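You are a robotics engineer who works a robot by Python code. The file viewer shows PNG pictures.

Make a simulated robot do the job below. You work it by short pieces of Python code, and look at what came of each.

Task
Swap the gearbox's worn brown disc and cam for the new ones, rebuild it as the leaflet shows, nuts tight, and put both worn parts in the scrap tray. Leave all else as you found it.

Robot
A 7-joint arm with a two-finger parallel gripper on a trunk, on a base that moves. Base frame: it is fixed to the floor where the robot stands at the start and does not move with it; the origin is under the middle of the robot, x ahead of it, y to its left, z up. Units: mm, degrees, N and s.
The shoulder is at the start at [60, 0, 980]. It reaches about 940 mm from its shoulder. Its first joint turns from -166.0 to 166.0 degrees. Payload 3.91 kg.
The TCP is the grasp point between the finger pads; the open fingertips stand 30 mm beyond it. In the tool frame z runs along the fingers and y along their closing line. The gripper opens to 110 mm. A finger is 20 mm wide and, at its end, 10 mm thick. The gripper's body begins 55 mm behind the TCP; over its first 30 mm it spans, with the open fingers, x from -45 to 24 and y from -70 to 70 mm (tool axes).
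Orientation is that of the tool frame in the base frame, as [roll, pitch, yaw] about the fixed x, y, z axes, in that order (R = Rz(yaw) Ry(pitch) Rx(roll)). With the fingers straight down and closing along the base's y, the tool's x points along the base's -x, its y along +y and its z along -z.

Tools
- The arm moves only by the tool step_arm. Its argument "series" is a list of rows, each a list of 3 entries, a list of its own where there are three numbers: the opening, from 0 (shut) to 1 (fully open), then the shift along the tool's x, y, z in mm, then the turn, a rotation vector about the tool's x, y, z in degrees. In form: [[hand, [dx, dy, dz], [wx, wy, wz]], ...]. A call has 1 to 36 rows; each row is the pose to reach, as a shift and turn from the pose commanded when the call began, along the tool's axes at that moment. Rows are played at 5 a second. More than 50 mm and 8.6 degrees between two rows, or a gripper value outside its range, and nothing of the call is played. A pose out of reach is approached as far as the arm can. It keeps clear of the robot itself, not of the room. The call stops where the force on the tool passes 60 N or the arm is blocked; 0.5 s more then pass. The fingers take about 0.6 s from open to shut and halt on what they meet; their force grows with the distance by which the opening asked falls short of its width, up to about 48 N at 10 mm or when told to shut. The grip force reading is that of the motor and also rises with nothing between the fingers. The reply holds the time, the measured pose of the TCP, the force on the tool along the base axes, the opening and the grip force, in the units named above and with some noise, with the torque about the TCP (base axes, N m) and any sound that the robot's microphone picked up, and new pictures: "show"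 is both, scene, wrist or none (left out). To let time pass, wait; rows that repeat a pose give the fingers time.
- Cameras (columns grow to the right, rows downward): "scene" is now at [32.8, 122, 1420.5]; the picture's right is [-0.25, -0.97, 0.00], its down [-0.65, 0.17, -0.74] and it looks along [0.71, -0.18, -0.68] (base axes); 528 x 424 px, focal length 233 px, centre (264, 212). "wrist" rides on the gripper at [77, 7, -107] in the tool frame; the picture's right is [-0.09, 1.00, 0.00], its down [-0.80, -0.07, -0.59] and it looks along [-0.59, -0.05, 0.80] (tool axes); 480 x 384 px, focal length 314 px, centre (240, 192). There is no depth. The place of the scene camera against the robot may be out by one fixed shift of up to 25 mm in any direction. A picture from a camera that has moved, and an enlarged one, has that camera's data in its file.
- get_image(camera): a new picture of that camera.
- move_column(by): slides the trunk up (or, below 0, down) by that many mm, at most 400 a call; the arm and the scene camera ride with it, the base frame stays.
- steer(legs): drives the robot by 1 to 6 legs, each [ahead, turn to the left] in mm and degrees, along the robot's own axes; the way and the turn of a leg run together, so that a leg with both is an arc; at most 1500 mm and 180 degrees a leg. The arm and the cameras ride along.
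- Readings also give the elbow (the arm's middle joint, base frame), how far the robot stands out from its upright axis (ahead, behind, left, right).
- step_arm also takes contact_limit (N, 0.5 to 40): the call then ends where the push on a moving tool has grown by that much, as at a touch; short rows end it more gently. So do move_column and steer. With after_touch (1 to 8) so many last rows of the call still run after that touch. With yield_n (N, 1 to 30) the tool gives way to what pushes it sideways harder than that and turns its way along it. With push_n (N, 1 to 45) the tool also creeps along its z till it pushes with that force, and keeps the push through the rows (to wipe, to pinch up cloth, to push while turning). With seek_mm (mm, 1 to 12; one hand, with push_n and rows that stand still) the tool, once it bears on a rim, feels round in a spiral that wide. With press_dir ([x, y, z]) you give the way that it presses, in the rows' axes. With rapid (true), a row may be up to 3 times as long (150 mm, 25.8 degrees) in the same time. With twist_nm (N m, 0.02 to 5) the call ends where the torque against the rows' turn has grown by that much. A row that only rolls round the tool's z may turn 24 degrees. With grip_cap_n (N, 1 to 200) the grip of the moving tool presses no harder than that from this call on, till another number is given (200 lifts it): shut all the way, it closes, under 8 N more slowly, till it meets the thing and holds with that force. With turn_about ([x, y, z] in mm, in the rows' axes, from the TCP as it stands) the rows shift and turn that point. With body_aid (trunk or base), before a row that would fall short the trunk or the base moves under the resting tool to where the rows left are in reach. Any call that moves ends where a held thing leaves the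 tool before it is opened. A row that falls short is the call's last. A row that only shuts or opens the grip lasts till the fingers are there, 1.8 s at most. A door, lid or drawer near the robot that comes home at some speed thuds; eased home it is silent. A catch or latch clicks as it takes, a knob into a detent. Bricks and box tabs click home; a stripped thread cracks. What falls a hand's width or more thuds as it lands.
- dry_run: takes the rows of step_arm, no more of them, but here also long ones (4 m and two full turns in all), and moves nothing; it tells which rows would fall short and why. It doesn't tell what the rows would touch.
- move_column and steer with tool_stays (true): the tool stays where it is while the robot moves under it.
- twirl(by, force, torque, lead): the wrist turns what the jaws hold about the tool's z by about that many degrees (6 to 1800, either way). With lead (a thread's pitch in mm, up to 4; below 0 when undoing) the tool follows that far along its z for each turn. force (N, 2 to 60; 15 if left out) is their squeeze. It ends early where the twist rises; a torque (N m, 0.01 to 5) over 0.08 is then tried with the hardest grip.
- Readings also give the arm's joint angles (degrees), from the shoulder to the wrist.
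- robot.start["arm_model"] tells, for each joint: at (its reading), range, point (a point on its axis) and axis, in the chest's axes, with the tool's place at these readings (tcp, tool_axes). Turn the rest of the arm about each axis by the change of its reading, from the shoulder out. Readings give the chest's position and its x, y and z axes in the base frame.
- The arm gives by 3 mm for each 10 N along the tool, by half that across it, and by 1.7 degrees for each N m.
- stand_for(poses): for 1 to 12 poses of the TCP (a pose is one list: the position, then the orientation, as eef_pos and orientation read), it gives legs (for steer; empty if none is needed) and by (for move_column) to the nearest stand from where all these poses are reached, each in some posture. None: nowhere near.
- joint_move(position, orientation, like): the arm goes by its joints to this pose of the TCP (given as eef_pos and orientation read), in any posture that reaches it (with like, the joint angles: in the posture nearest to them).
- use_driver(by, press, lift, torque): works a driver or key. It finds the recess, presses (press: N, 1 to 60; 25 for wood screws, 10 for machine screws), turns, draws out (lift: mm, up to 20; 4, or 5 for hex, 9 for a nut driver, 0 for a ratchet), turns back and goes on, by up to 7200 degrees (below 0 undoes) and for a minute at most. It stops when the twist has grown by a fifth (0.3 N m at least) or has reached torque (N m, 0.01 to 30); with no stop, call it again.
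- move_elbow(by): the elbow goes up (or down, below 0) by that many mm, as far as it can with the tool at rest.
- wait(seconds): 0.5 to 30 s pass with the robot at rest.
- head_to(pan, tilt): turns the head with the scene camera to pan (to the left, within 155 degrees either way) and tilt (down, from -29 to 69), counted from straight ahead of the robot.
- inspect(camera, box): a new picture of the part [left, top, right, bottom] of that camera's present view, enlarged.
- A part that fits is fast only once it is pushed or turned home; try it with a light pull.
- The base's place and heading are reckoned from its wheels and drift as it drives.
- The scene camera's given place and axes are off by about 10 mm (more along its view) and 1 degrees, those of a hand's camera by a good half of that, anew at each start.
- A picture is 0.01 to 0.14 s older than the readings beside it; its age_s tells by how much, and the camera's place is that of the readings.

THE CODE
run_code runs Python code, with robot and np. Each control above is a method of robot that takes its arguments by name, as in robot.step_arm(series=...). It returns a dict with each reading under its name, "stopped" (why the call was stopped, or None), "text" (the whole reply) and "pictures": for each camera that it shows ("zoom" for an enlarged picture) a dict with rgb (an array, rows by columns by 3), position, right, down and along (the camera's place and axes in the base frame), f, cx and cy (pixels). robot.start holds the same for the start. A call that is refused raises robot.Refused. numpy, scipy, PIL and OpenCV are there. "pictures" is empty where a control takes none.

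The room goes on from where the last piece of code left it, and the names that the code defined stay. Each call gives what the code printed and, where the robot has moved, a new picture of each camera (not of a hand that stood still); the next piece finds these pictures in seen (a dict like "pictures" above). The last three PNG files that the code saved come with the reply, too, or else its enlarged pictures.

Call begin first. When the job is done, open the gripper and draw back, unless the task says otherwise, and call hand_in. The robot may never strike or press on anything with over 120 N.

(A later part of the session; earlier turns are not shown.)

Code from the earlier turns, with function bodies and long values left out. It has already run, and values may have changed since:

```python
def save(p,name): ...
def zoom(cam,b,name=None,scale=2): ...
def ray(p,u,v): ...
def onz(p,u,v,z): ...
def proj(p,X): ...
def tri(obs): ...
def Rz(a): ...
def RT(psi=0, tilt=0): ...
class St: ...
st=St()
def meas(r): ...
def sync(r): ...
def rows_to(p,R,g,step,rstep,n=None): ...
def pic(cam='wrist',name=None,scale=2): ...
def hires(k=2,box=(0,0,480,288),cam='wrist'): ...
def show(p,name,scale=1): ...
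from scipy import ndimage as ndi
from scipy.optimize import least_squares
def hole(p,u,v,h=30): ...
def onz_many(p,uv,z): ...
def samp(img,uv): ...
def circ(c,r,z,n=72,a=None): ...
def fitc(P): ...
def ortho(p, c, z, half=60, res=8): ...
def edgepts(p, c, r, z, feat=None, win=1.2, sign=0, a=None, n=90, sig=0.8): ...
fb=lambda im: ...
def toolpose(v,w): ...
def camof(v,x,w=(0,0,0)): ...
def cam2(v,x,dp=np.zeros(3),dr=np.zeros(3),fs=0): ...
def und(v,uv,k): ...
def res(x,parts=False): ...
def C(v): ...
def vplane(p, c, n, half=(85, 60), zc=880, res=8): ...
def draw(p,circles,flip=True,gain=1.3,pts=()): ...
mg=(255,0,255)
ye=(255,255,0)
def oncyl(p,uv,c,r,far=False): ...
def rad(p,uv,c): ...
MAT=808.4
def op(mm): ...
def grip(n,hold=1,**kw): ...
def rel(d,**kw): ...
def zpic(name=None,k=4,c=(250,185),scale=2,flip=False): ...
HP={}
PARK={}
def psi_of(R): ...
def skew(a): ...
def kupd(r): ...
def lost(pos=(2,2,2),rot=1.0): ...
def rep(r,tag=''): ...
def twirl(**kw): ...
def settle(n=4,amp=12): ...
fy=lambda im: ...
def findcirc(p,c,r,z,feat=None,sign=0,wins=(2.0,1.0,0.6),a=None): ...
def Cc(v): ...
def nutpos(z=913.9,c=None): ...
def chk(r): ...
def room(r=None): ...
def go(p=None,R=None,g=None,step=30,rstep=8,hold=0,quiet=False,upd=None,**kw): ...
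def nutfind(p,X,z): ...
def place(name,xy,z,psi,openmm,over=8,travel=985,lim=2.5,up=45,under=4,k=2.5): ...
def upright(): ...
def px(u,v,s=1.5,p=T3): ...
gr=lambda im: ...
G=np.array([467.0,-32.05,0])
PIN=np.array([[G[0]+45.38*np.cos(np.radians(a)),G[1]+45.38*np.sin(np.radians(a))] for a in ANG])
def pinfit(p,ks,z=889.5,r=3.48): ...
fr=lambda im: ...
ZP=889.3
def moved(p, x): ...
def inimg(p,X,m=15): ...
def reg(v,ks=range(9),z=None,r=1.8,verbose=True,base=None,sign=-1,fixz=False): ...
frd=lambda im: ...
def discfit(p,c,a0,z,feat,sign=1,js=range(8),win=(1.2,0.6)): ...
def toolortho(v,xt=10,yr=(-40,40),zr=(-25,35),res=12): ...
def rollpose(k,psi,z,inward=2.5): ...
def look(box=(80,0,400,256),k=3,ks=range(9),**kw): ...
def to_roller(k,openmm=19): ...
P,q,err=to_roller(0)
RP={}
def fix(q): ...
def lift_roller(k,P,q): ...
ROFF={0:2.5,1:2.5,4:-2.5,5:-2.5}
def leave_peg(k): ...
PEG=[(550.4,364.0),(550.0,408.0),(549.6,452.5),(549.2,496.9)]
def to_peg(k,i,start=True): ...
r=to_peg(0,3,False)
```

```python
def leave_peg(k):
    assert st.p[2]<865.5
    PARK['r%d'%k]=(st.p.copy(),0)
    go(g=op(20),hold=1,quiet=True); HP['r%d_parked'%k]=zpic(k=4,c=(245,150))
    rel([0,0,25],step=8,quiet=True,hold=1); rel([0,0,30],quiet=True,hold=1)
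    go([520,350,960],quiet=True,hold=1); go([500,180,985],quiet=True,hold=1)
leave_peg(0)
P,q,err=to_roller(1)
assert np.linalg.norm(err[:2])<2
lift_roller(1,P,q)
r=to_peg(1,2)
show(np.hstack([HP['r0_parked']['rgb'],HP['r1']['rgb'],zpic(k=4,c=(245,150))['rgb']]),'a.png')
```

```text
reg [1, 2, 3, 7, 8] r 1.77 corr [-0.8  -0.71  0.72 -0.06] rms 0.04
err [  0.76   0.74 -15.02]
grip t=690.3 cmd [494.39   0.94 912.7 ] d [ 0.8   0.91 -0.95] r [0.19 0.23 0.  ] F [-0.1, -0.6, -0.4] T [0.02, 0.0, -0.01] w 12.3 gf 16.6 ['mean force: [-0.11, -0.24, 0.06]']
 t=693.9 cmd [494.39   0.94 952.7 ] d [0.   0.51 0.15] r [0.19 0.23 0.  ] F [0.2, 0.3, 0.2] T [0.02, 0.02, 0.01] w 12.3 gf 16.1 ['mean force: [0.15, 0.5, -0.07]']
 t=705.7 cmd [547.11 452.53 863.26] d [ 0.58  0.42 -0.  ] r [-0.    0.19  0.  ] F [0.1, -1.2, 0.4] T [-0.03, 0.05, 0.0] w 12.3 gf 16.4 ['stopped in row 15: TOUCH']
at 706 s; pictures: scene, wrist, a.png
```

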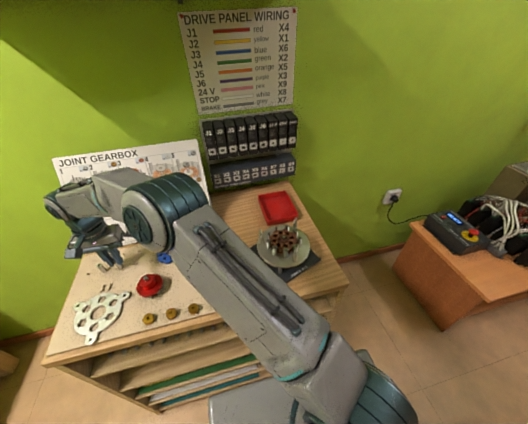

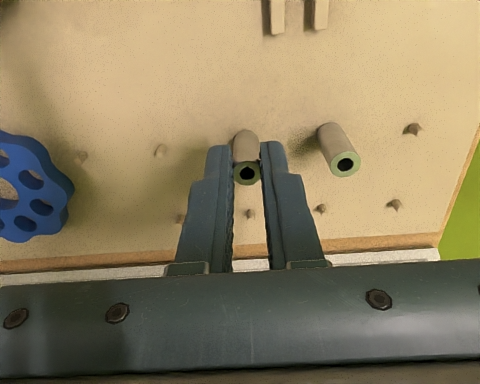

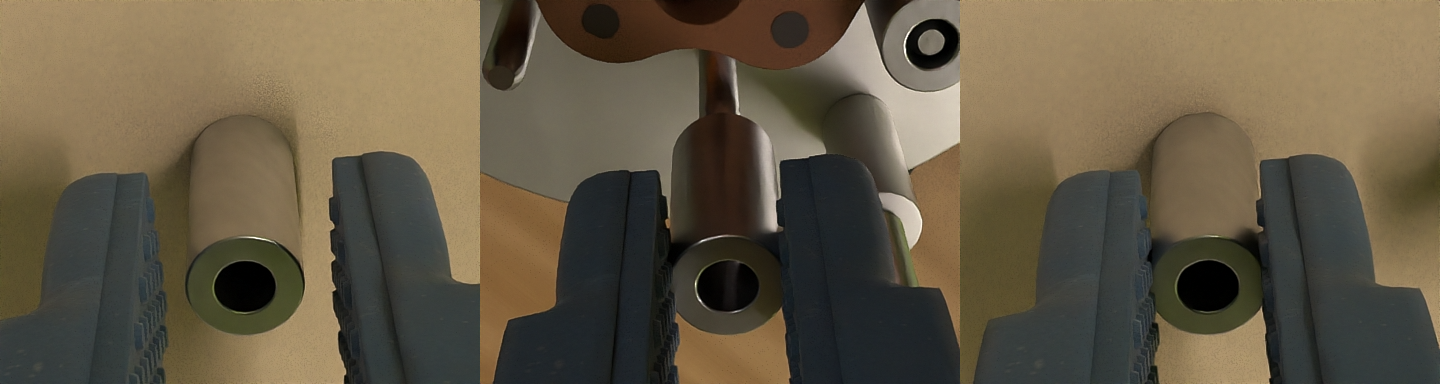

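```python
leave_peg(1)
P,q,err=to_roller(4)
assert np.linalg.norm(err[:2])<2
lift_roller(4,P,q)
r=to_peg(4,1)
leave_peg(4)
P,q,err=to_roller(5)
assert np.linalg.norm(err[:2])<2
lift_roller(5,P,q)
r=to_peg(5,0)
show(np.hstack([HP['r4_parked']['rgb'],HP['r5']['rgb'],zpic(k=4,c=(245,150))['rgb']]),'a.png')
```

```text
reg [2, 3, 4, 5, 6] r 1.81 corr [ 0.46 -0.15  0.49 -0.12] rms 0.103
err [ -0.47   0.06 -14.79]
grip t=719.3 cmd [424.73 -24.83 912.7 ] d [ 0.06 -0.02 -0.25] r [ 0.07 -0.21  0.1 ] F [-0.3, 0.3, 0.2] T [0.02, 0.0, 0.03] w 12.5 gf 16.2 ['mean force: [0.0, -0.21, 0.11]']
 t=722.9 cmd [424.73 -24.83 952.7 ] d [-1.54  0.38 -0.65] r [ 0.07 -0.21  0.1 ] F [0.2, 0.1, -0.4] T [-0.02, -0.01, 0.01] w 12.5 gf 16.6 ['mean force: [0.18, 0.06, -0.2]']
 t=735.0 cmd [552.51 408.   862.46] d [ 1.48 -0.25 -0.01] r [-0.1   0.1  -0.09] F [-0.1, -0.2, 0.3] T [-0.04, 0.01, 0.0] w 12.5 gf 16.6 ['stopped in row 15: TOUCH']
reg [3, 4, 5] r 1.77 corr [ 0.65 -0.45  1.09 -0.14] rms 0.01
err [ -0.6    0.36 -15.39]
grip t=748.7 cmd [429.98 -53.68 912.7 ] d [-1.98 -0.06 -1.55] r [-0.09 -0.05 -0.1 ] F [0.2, -0.8, 0.1] T [0.0, 0.0, 0.0] w 13.2 gf 14.6 ['mean force: [0.01, -0.47, 0.51]']
 t=752.9 cmd [429.98 -53.68 952.7 ] d [-1.68  0.84 -0.35] r [-0.04 -0.14 -0.2 ] F [0.5, 0.5, -0.6] T [-0.01, 0.01, -0.03] w 13.2 gf 14.6 ['mean force: [-0.07, -0.32, -0.45]']
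 t=764.1 cmd [552.89 363.99 869.15] d [-0.29 -0.53 -0.  ] r [ 0.2  -0.19  0.1 ] F [-0.1, 0.0, 1.2] T [-0.02, 0.02, 0.01] w 12.8 gf 18.4 ['stopped in row 9: TOUCH']
at 764 s; pictures: scene, wrist, a.png
```

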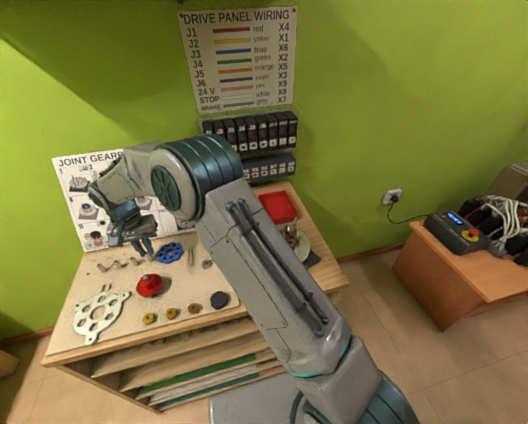

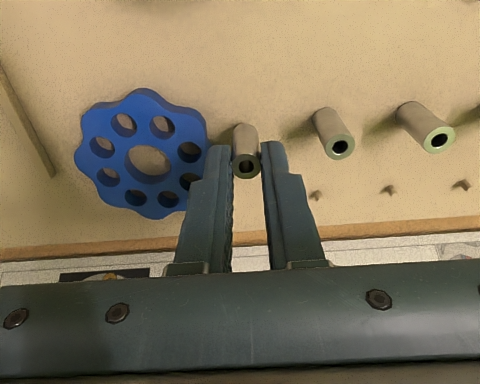

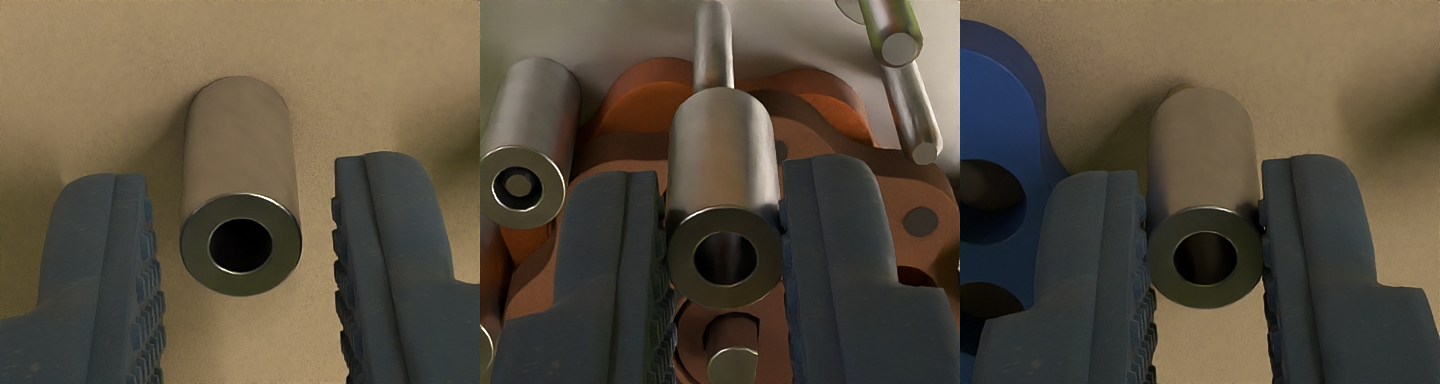

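```python
def inhand_roller(v,zt=22.7):
    p=Cc(v); z=v['cmd'][2]-zt
    c=v['cmd']+v['cR']@np.array([0,0,zt])
    best=None
    for dx in (-3,-1.5,0,1.5,3):
        c1=c+v['cR']@np.array([dx,0,0])
        f,e=findcirc(p,c1,3.5,z,gr,1,(1.2,0.8,0.4))
        if abs(f[2]-3.5)<0.2 and (best is None or e<best[1]): best=(f,e)
    f,e=best; return v['cR'].T@(np.r_[f[:2],z]-v['cmd']),f[2],e
for k in (0,1,4,5): print(k,inhand_roller(HP['r%d'%k]))
rel([0,0,18],step=5,hold=2)
v=zpic('a.png',k=4,c=(245,135)); print(inhand_roller(v))
```

```text
0 (array([-1.69,  0.14, 22.7 ]), np.float64(3.489041845412419), 0.03594849314205617)
1 (array([-2.07,  0.08, 22.7 ]), np.float64(3.4961256160779097), 0.0317024158724557)
4 (array([ 3.41,  0.08, 22.7 ]), np.float64(3.4884756877401046), 0.039843638776426715)
5 (array([ 1.62,  0.07, 22.7 ]), np.float64(3.4808687945877392), 0.020144190102456827)
 t=765.3 cmd [552.89 363.99 887.15] d [0.71 0.07 2.2 ] r [ 0.2 -0.2  0.1] F [-1.1, 0.4, -0.2] T [-0.02, 0.03, -0.01] w 12.8 gf 18.6 ['mean force: [0.03, 0.3, -0.17]']
(array([ 1.61,  0.06, 22.7 ]), np.float64(3.4953421571229595), 0.02913270558557124)
at 765 s; pictures: scene, wrist, a.png
```

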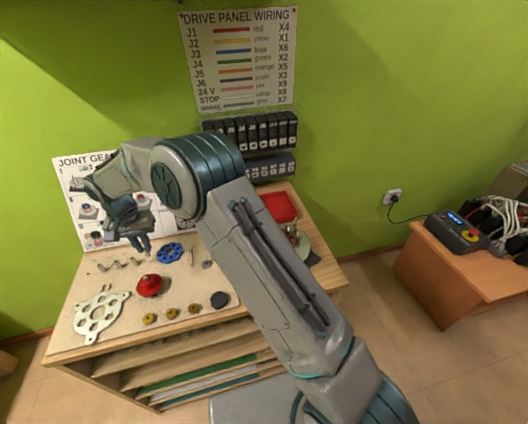

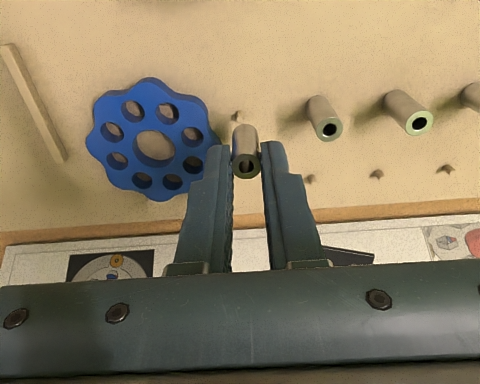

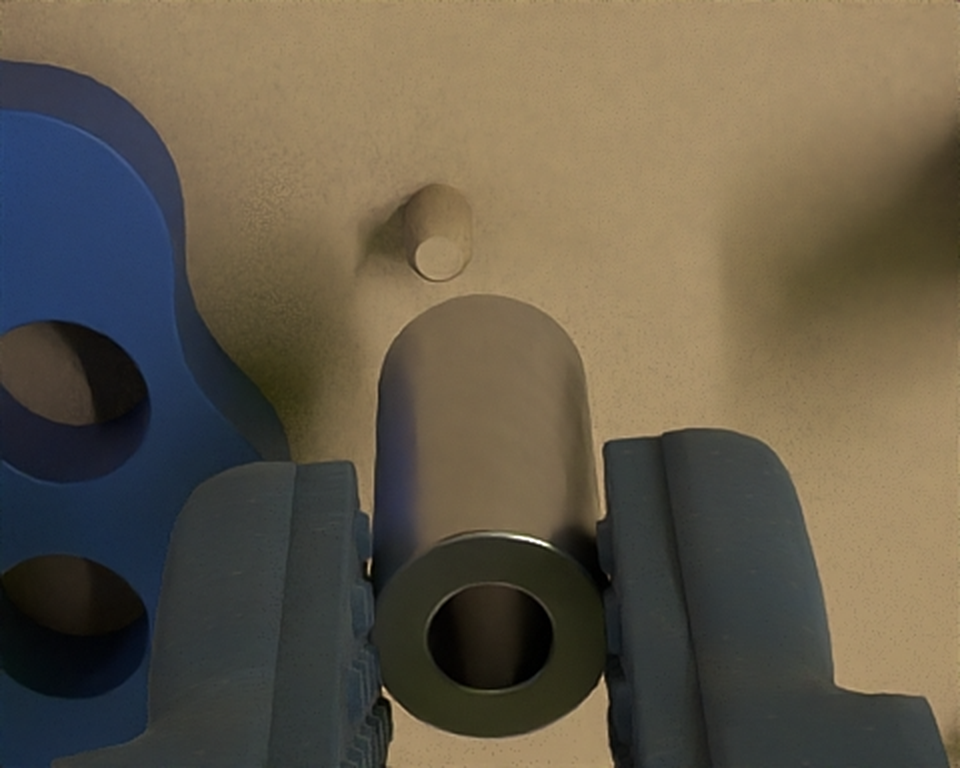

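```python
p=Cc(v); pg=onz(p,438/2,258/2,816.6); print(pg, findcirc(p,pg,1.8,816.6,gr,-1,(0.5,0.4)))
b=onz(p,483/2,295/2,st.p[2]-54.3); print('roller bottom near edge',b, b+[6.6,0,0])
```

```text
[549.34 361.21 816.6 ] (array([549.37, 361.26,   1.64]), 0.034652508913982305)
roller bottom near edge [544.67 364.56 834.19] [551.27 364.56 834.19]
at 765 s; pictures: none, as the robot has not moved
```

```python
rel([-1.7,-2.8,-10],step=5,hold=1,upd=False)
r=go([st.p[0],st.p[1],859],step=1.5,contact_limit=2.5,hold=1)
zpic('a.png',k=4,c=(245,150));
```

```text
t=766.4 cmd [551.24 361.19 878.49] d [ 0.96 -1.34 -0.53] r [ 0.2 -0.2  0.1] F [-0.5, 0.8, -0.2] T [0.02, 0.02, 0.02] w 12.8 gf 18.7 []
 t=769.4 cmd [551.24 361.19 863.05] d [ 0.36 -0.04  0.  ] r [ 0.2 -0.2  0.1] F [0.0, 0.0, 0.7] T [0.02, -0.01, 0.01] w 12.8 gf 19.0 ['stopped in row 13: TOUCH']
at 769 s; pictures: scene, wrist, a.png
```

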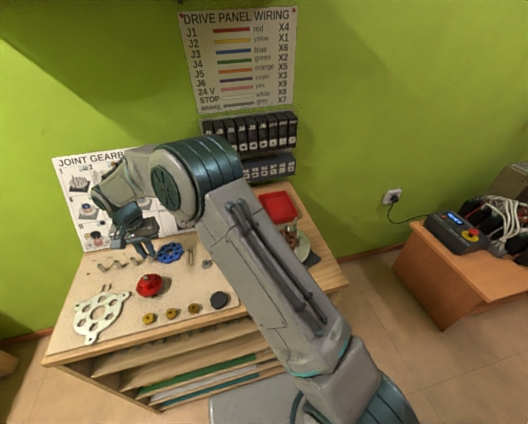

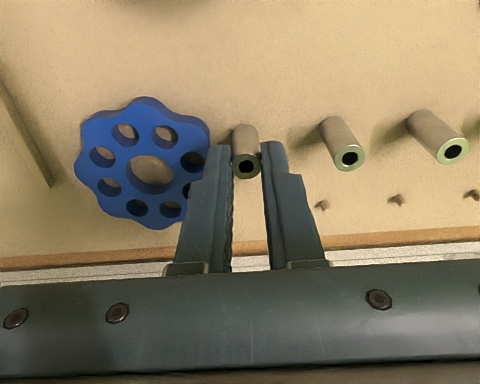

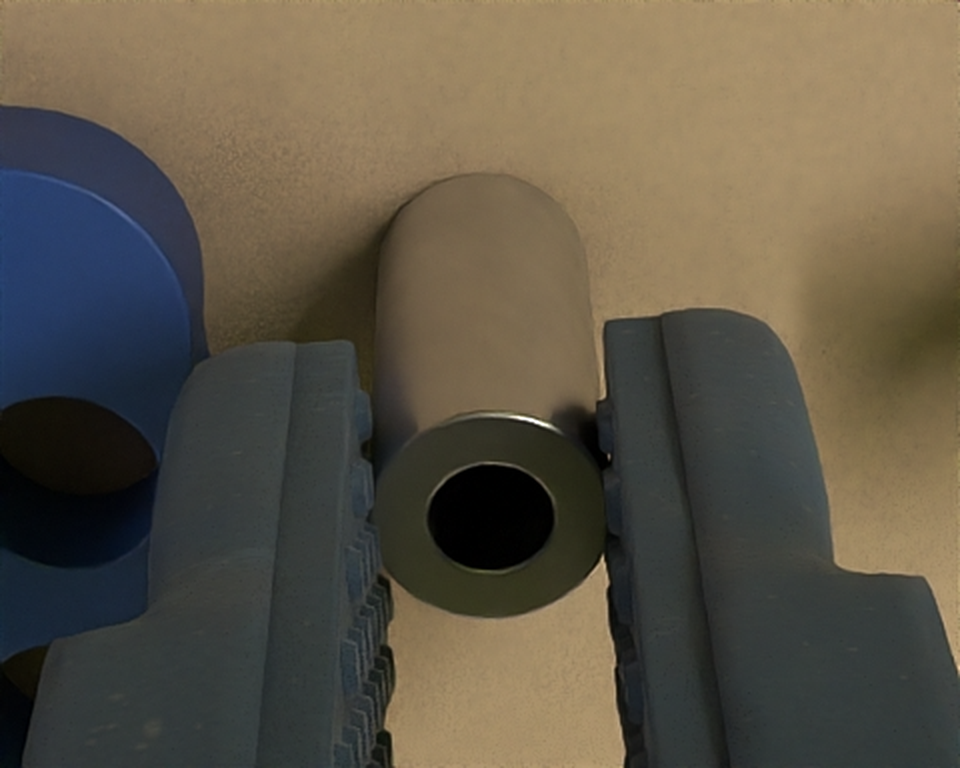

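```python
leave_peg(5); upright()
PSD=-69.7; u110=np.array([np.cos(np.radians(110.3)),np.sin(np.radians(110.3))])
PD=np.r_[G[:2]+6.8*u110,902.4]
go([PD[0],PD[1],975],RT(PSD),g=op(87),quiet=True,hold=1)
go([PD[0],PD[1],950],quiet=True,hold=1)
go([PD[0],PD[1],926],quiet=True,hold=2,step=8,contact_limit=3)
q=look(); print(PD-q['tcp'])
x,e,rr=discfit(q,G[:2]+[-0.9,1.9],-2.2,881.3,frd); print(x[:2]-G[:2],x[2:],e,rr)
def finger_pts(P,R,w,z=30):
    out=[]
    for s in (-1,1):
        for xx in np.linspace(-10,10,11):
            for yy in (w/2,w/2+10): out.append((P+R@np.array([xx,s*yy,z]),ye))
    return out
show(draw(q,[(c,1.8,ZP,mg) for c in PIN],flip=False,pts=finger_pts(np.r_[PD[:2],919.3],RT(PSD),87)),'a.png',1.3)
```

```text
elbow [207.5, 34.7, 1333.4] [-10.0, 18.3, 14.9, 102.2, -5.3, 60.0, 26.8] [-0.15 -0.33 -0.03]
reg [2] r 1.7 corr [ 0.42 -1.13  0.17 -0.02] rms 0.0
[ -0.42   1.13 -23.77]
[-0.53  2.09] [-1.54 25.04] 0.012887873454983989 6.532796356470625
at 780 s; pictures: scene, wrist, a.png
```

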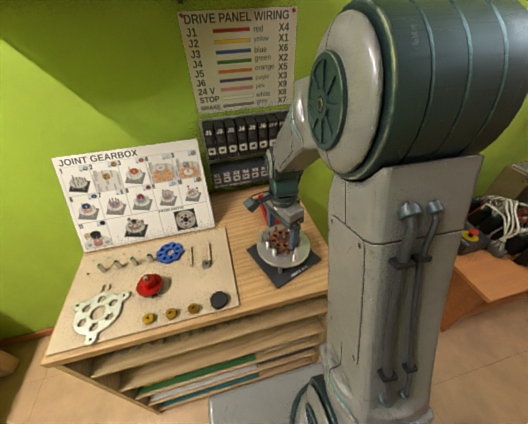

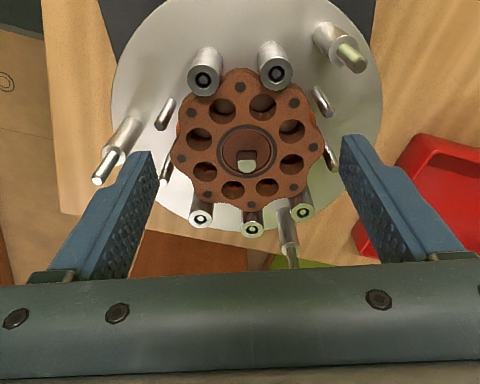

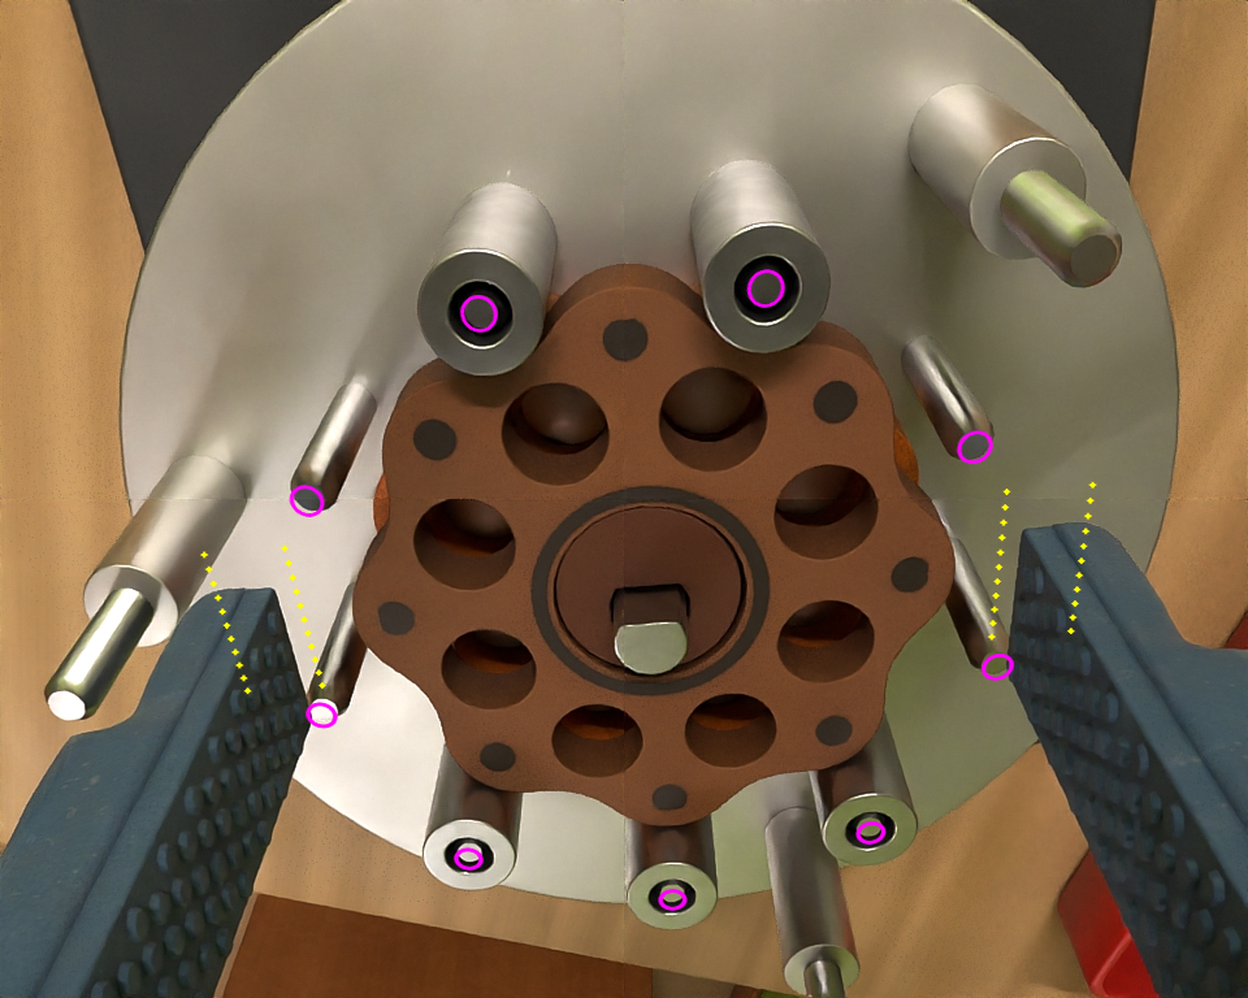

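```python
ROLL=[2,3,6,7,8]
def reg(v,ks=None,base=None,verbose=True,rng=3.5):
    ks=ROLL if ks is None else ks
    p=C(v) if base is None else base
    L=np.log(ndi.gaussian_filter(p['rgb'].astype(float).mean(2),0.7)+8)
    g=np.arange(-rng,rng+.01,0.2); dx,dy=np.meshgrid(g,g,indexing='ij'); sh=np.stack([dx,dy,0*dx],-1)[:,:,None]
    maps={}
    for k in ks:
        if not inimg(p,np.r_[PIN[k],ZP],20): continue
        m=lambda r: samp(L,proj(p,circ(PIN[k],r,ZP,16)+sh))
        a,b,c=np.median(m(1.0),-1),np.percentile(m(2.6),60,axis=-1),np.percentile(m(4.8),30,axis=-1)
        maps[k]=np.clip(np.minimum(a-b,c-b),0,1.2)
    tot=ndi.gaussian_filter(sum(maps.values()),1.5); i,j=np.unravel_index(tot.argmax(),tot.shape)
    x=np.array([-g[i],-g[j],0,0])
    for it in range(3):
        q=moved(p,x); ob=[]
        for k in maps:
            if maps[k][max(i-3,0):i+4,max(j-3,0):j+4].max()<0.3: continue
            try: f,e=findcirc(q,PIN[k],1.8,ZP,gr,-1,(0.9,0.5,0.4))
            except Exception: continue
            if e<0.07 and abs(f[2]-1.8)<0.2 and np.linalg.norm(f[:2]-PIN[k])<1.2: ob.append((k,proj(q,np.r_[f[:2],ZP]),f[2]))
        def rs(x):
            q=moved(p,x); return np.r_[np.concatenate([onz(q,*uv,ZP)[:2]-PIN[k] for k,uv,_ in ob])/0.04,x/np.array([3,3,1.0,0.3])]
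        s=least_squares(rs,x,loss='soft_l1'); x=s.x
    if verbose: print('reg',[o[0] for o in ob],'r',np.mean([o[2] for o in ob]).round(2),'corr',x,'rms',(np.sqrt((s.fun[:-4]**2).mean())*0.04).round(3))
    q=moved(p,x); q['corr']=x; q['n']=len(ob); return q
def look(box=(80,0,400,256),k=3,ks=None,**kw):
    v=hires(k,box); q=reg(v,ks,base=Cc(v),**kw); q['raw']=v
    q['tcp']=Rz(q['corr'][3])@(st.p-G)+G+q['corr'][:3]
    return q
q=look(); print(PD-q['tcp'])
x,e,rr=discfit(q,G[:2]+[-0.9,1.9],-2.2,881.3,frd); print(x[:2]-G[:2],x[2:],e,rr)
show(draw(q,[(c,1.8,ZP,mg) for c in PIN],flip=False),'a.png',1.3)
```

```text
reg [2, 3, 6, 7, 8] r 1.8 corr [ 0.28 -0.84  1.94  0.06] rms 0.044
[ -0.27   0.85 -25.54]
[-0.37  1.44] [-1.46 25.35] 0.010426709716821136 6.610383930371858
at 780 s; pictures: a.png
```

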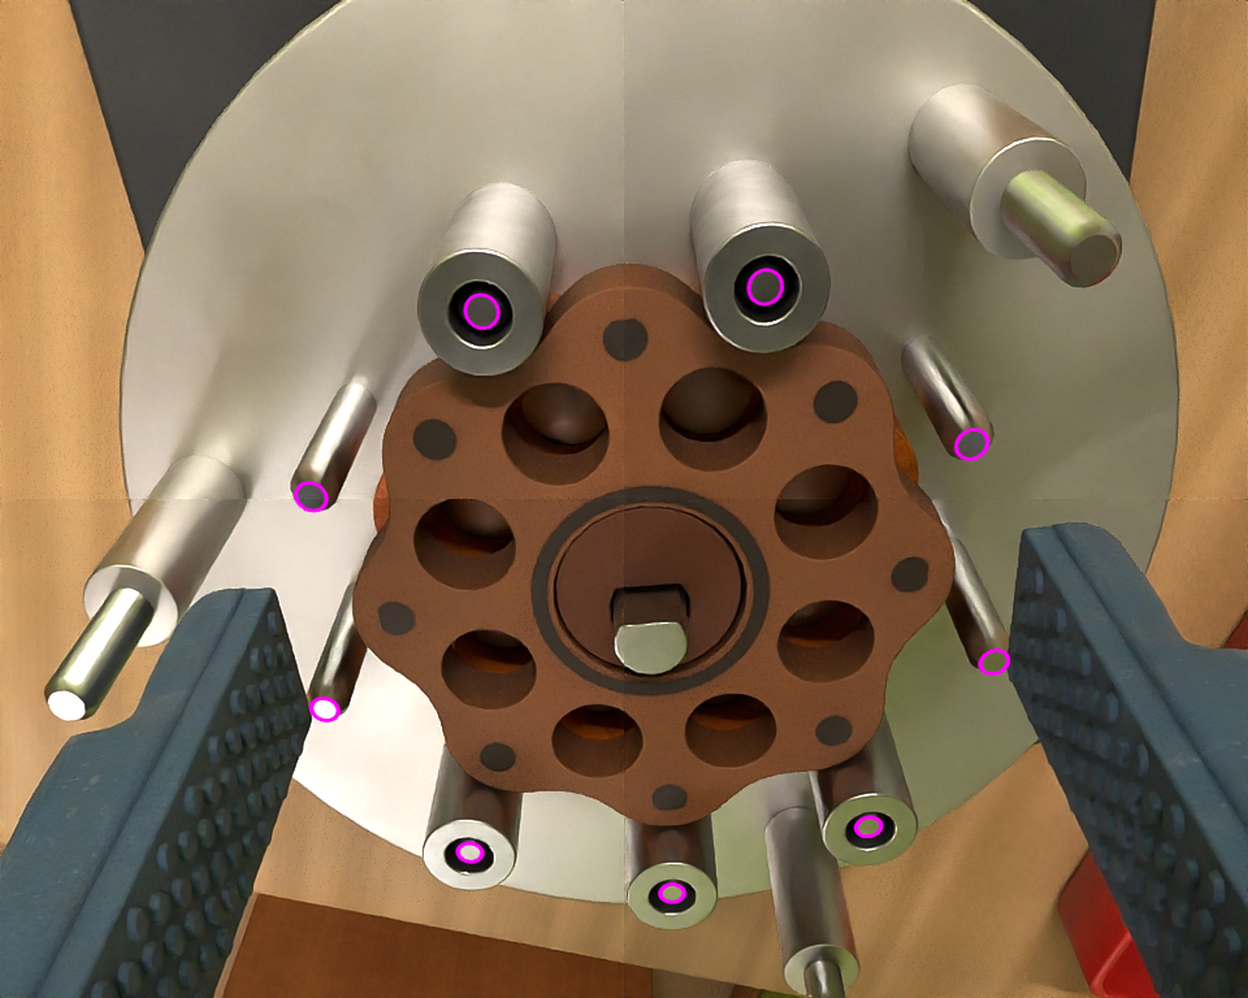

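```python
fix(q)
r=go(np.r_[PD[:2],921.5],step=3,contact_limit=3,hold=1,quiet=True); assert not r['stopped']
r=go(PD,step=2,contact_limit=3,hold=2); assert not r['stopped']
q=look(); print(PD-q['tcp'])
show(draw(q,[(c,1.8,ZP,mg) for c in PIN],flip=False),'a.png',1.3)
```

```text
t=783.6 cmd [464.64 -25.67 902.4 ] d [-0.15  0.73 -1.25] r [-0.41 -0.04 -0.1 ] F [0.1, 0.5, -0.3] T [0.02, 0.01, 0.0] w 86.7 gf 0.1 ['mean force: [0.08, 0.07, -0.21]']
reg [2, 3, 8] r 1.79 corr [ 0.11  0.14  0.49 -0.01] rms 0.059
[-0.11 -0.14 -0.49]
at 784 s; pictures: scene, wrist, a.png
```

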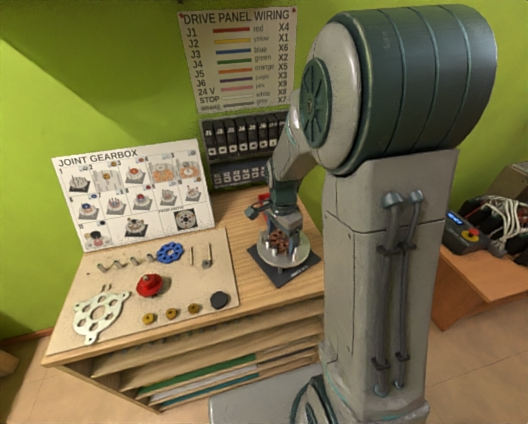

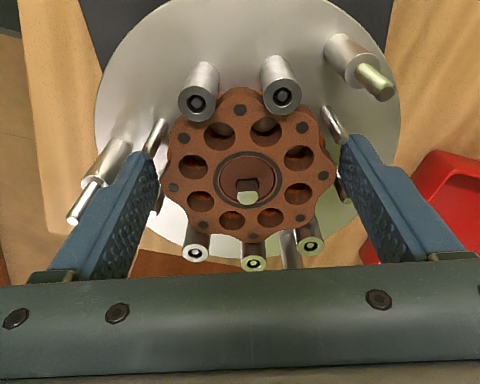

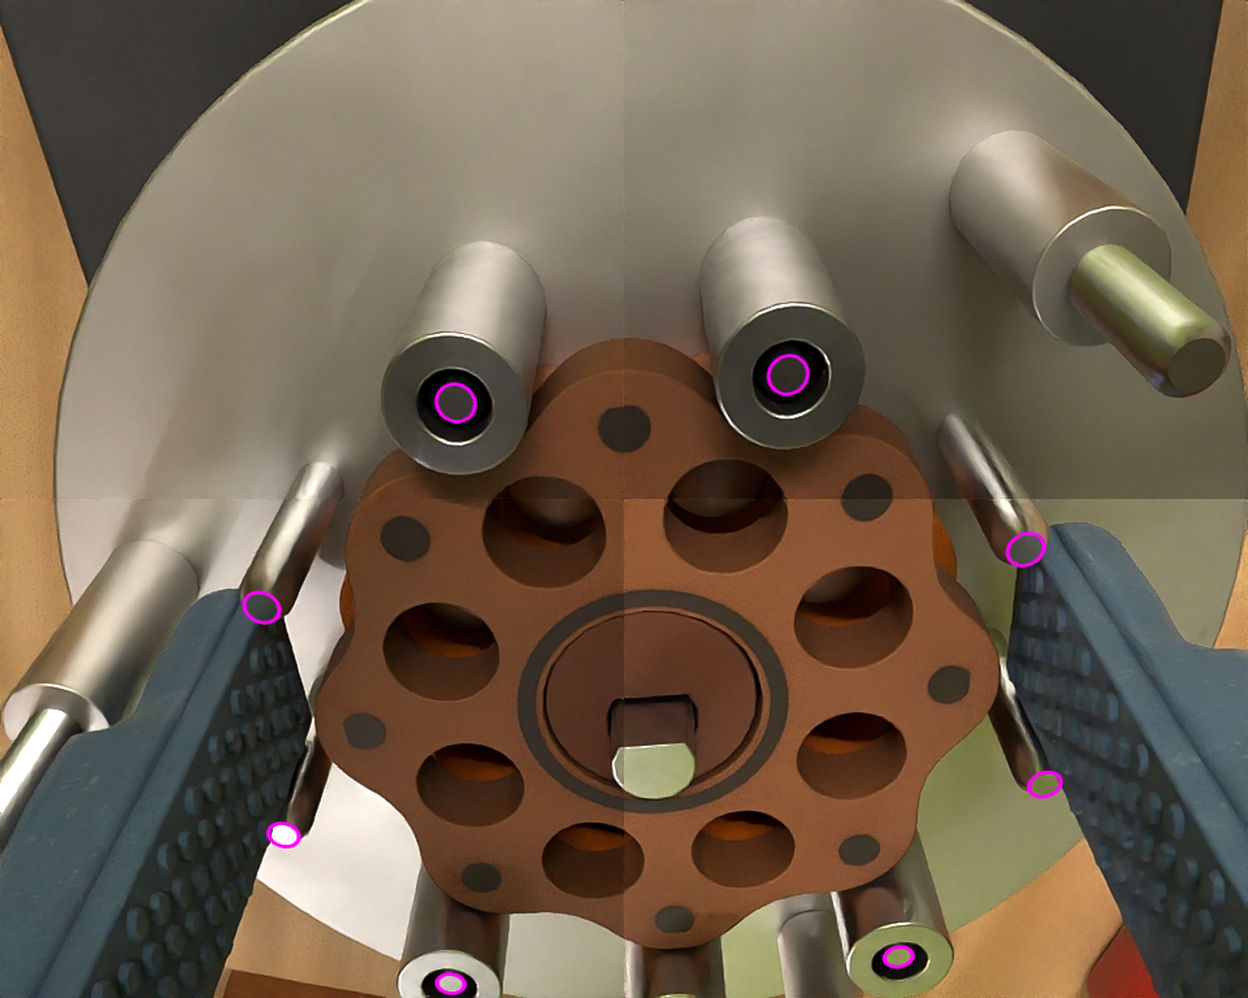

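```python
grip(25,hold=2)
qd0=look(box=(80,20,400,276)); print(qd0['tcp'])
x,e,rr=discfit(qd0,G[:2]+[-0.4,1.5],-1.5,881.3,frd); print(x[:2]-G[:2],x[2:],e,rr)
r=rel([0,0,12],step=1,contact_limit=6,hold=2)
if not r['stopped']: r=rel([0,0,18],step=1.5,contact_limit=6,hold=2)
HP['wd']=hires(3,(80,20,400,276)); show(HP['wd'],'a.png',1.3); zoom('scene',[245,190,320,265],'b.png');
```

```text
grip t=784.8 cmd [464.64 -25.67 902.4 ] d [-0.25  0.33 -1.35] r [-0.41 -0.04 -0.1 ] F [0.1, 0.1, 0.4] T [0.02, 0.03, -0.03] w 79.5 gf 23.5 ['mean force: [-0.1, 0.45, 0.13]']
reg [2, 3, 6, 7, 8] r 1.8 corr [-0.01 -0.24  0.55  0.07] rms 0.05
[464.62 -25.91 902.95]
[-0.4   0.87] [-1.52 25.39] 0.015273881077323637 6.6090948514950885
 t=787.8 cmd [464.64 -25.67 914.4 ] d [-0.45  0.53 -0.35] r [-0.41 -0.04 -0.1 ] F [0.3, 0.3, -0.3] T [-0.04, 0.04, -0.01] w 79.5 gf 23.0 ['mean force: [-0.37, -0.01, 0.01]']
 t=790.8 cmd [464.64 -25.67 932.4 ] d [-0.35  0.03 -1.35] r [-0.28 -0.1  -0.  ] F [0.4, -0.1, -0.5] T [-0.01, -0.01, -0.03] w 79.5 gf 23.1 ['mean force: [0.24, 0.01, -0.48]']
at 791 s; pictures: scene, wrist, a.png, b.png
```

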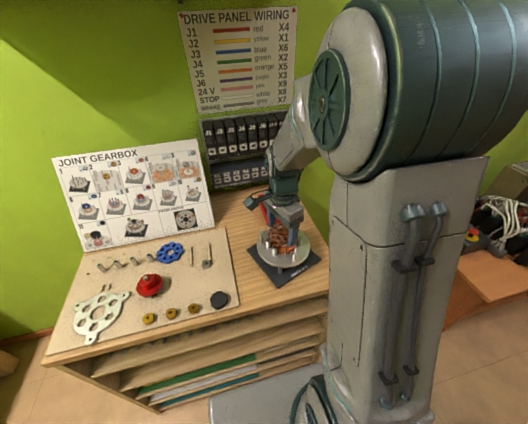

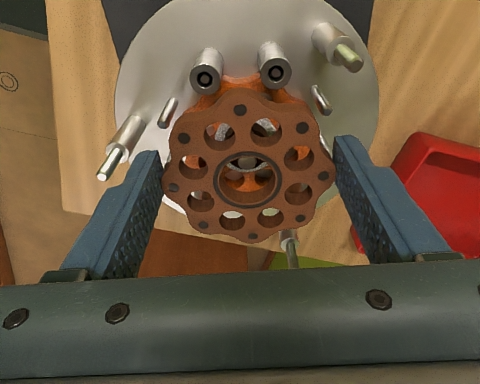

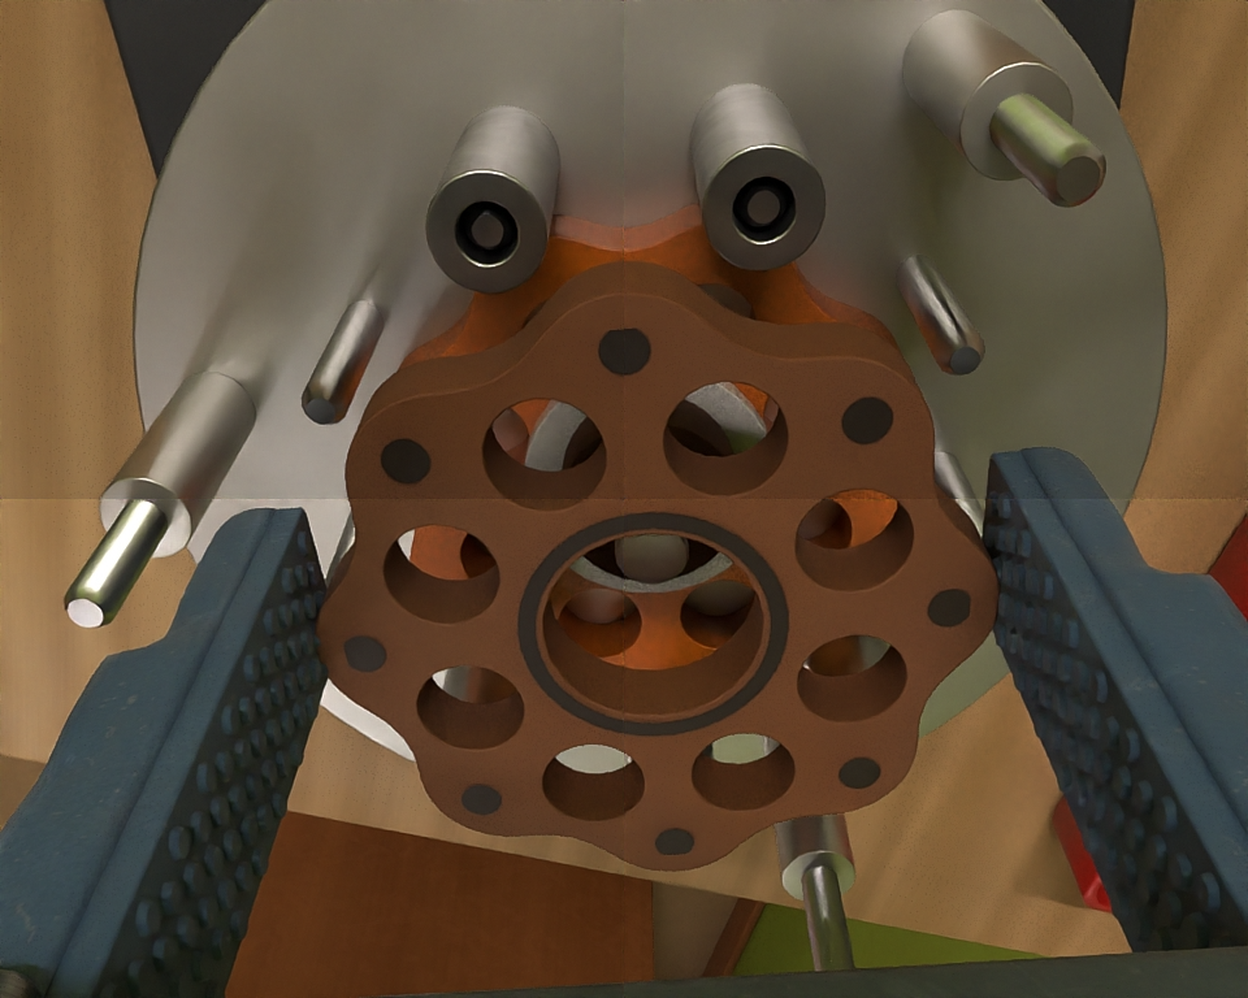

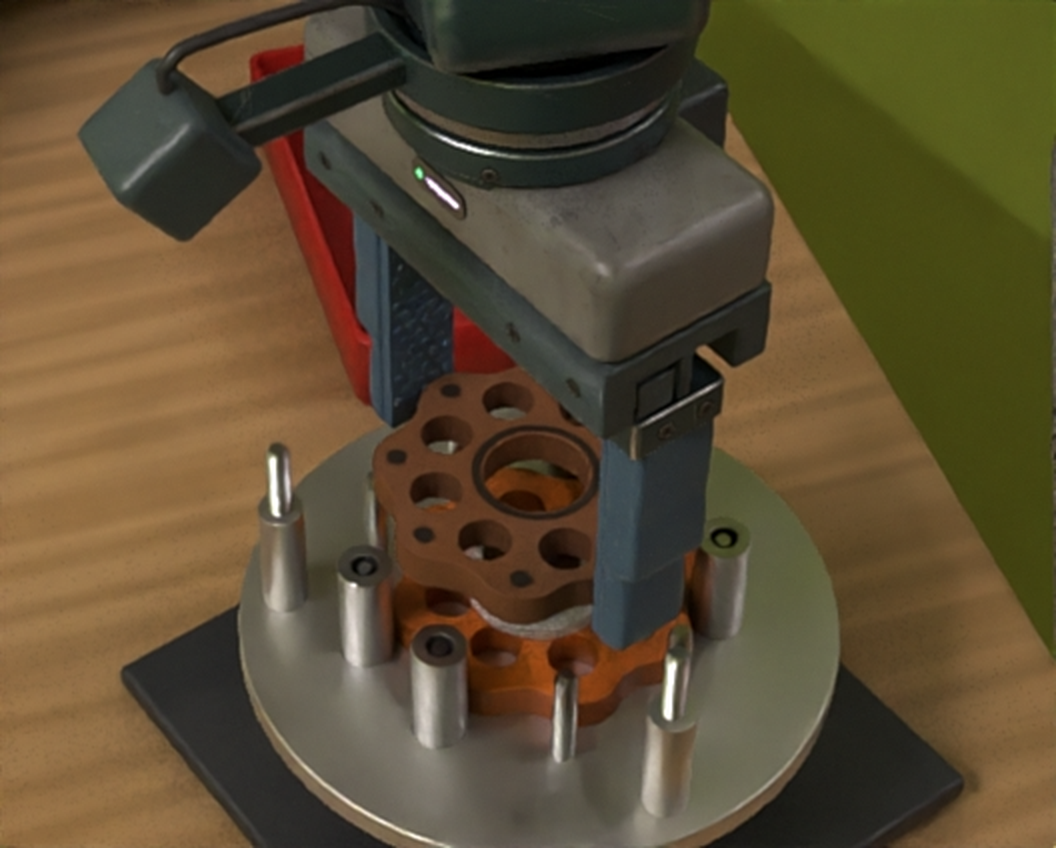

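```python
place('wd',(435,262),MAT+31,-90,88,travel=975,k=1.5,up=40)
go([435,262,975],quiet=True,hold=1)
go([G[0],G[1]+10,975],RT(PSD),g=op(36),quiet=True,hold=1)
PC=np.r_[G[:2]+2.5*u110,902.4]
go([PC[0],PC[1],950],quiet=True,hold=1)
go([PC[0],PC[1],928],quiet=True,hold=2,step=8,contact_limit=3)
q=look(); print(PC-q['tcp']); qc=q
show(q,'a.png',1.3); show(ortho(q,G,880,25,16),'b.png')
```

```text
t=798.7 cmd [434.97 262.   837.95] d [0.52 1.15 0.01] r [-0.19  0.17 -0.2 ] F [-0.1, -0.4, 0.9] T [-0.01, -0.06, 0.0] w 79.5 gf 22.7 ['stopped in row 8: TOUCH']
reg [2, 3, 7] r 1.78 corr [0.41 0.19 0.37 0.14] rms 0.011
[ -0.41  -0.19 -25.97]
at 807 s; pictures: scene, wrist, a.png, b.png
```

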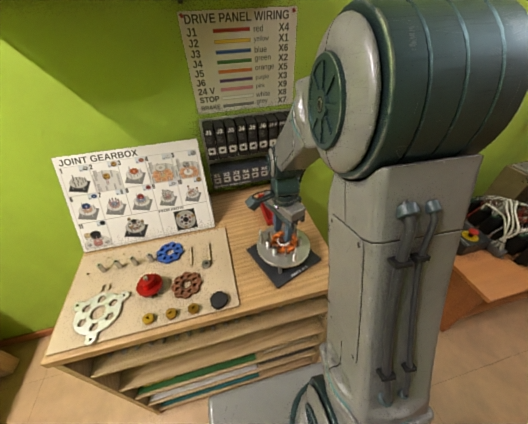

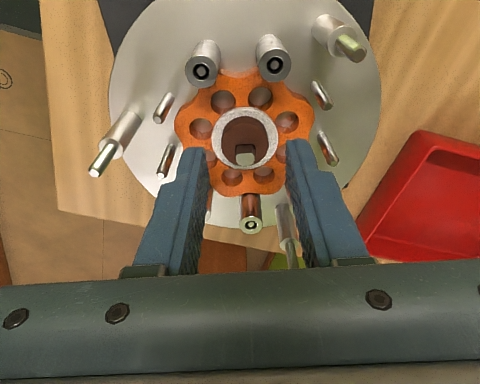

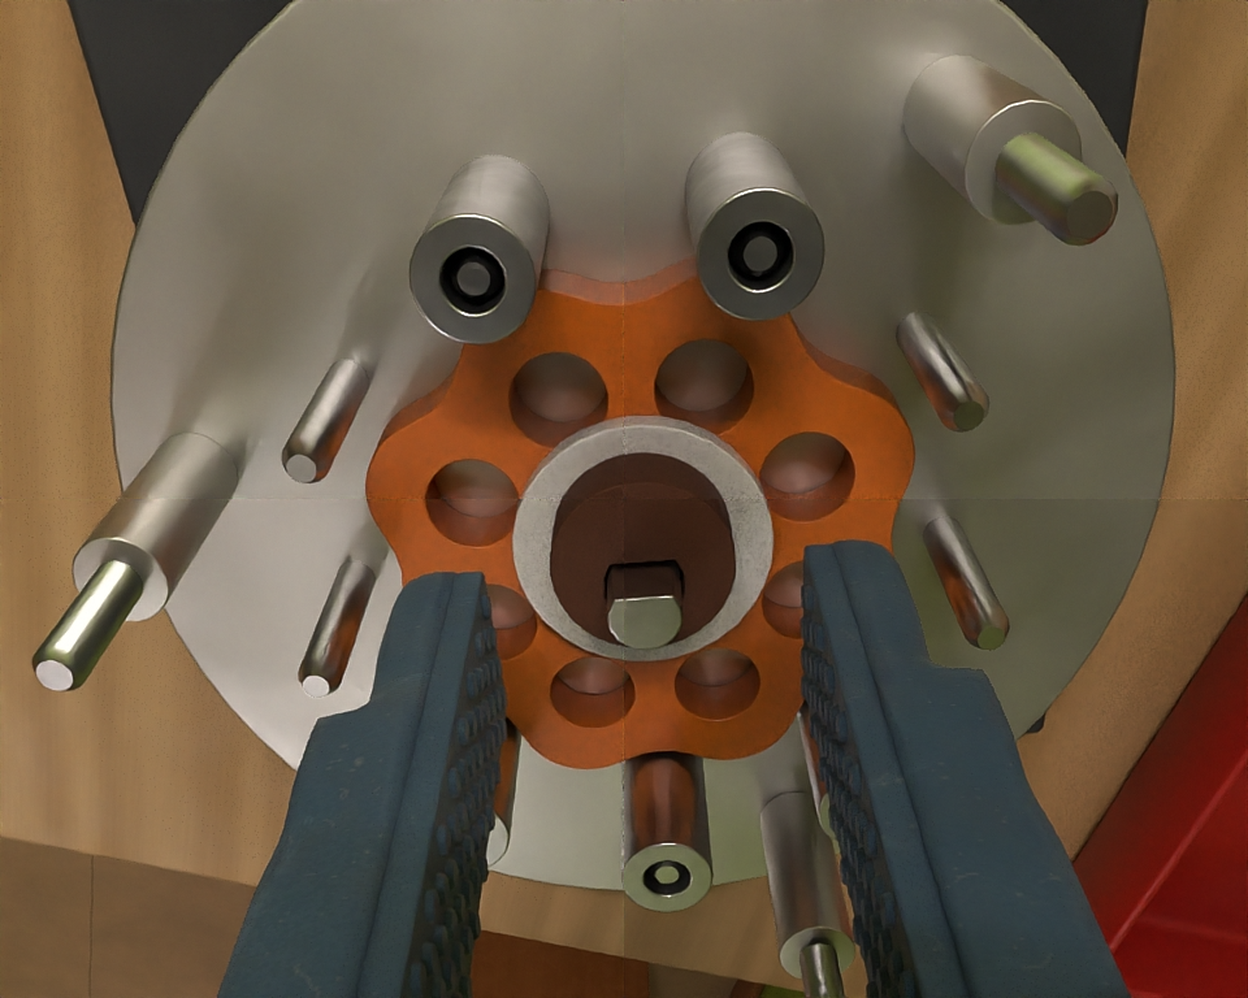

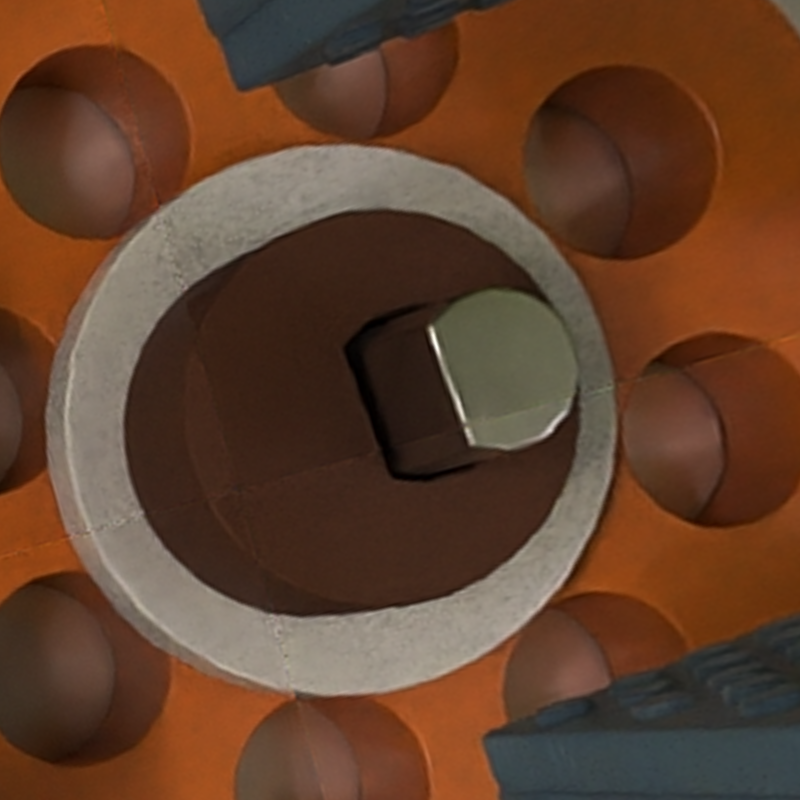

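```python
fix(q)
r=go(np.r_[PC[:2],903.2],step=2.5,contact_limit=3,hold=2); assert not r['stopped']
grip(20,hold=2)
qc0=look(box=(80,0,400,256)); print(qc0['tcp'])
HP['wc0']=zpic(k=4,c=(245,165))
r=rel([0,0,12],step=1,contact_limit=6,hold=2)
if not r['stopped']: r=rel([0,0,18],step=1.5,contact_limit=6,hold=2)
HP['wc']=zpic(k=4,c=(245,165)); show(np.hstack([HP['wc0']['rgb'],HP['wc']['rgb']]),'a.png',1.5); zoom('scene',[245,190,320,265],'b.png');
```

```text
t=809.8 cmd [466.13 -29.71 903.2 ] d [ 0.16  0.36 -0.55] r [-0.   0.   0.1] F [0.2, -0.2, -0.6] T [-0.01, -0.01, 0.0] w 36.3 gf 0.2 ['mean force: [0.11, 0.22, -0.23]']
grip t=811.1 cmd [466.13 -29.71 903.2 ] d [-0.04 -0.04 -0.15] r [-0.   0.   0.1] F [0.6, 0.2, 0.6] T [0.04, -0.01, 0.01] w 23.7 gf 18.3 ['mean force: [0.03, 0.02, -0.18]']
reg [2, 3] r 1.78 corr [-0.19 -0.24  0.05  0.09] rms 0.002
[465.94 -29.95 903.25]
 t=814.1 cmd [466.13 -29.71 915.2 ] d [-0.34  0.86 -0.15] r [-0.   0.   0.1] F [0.3, 0.2, -0.9] T [0.04, 0.01, -0.04] w 23.7 gf 18.2 ['mean force: [0.34, -0.08, -0.54]']
 t=817.1 cmd [466.13 -29.71 933.2 ] d [-1.24 -0.74 -2.05] r [-0.   0.   0.1] F [-0.2, 0.2, -0.6] T [0.0, 0.0, -0.01] w 23.7 gf 18.3 ['mean force: [0.34, -0.39, -0.31]']
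at 817 s; pictures: scene, wrist, a.png, b.png
```

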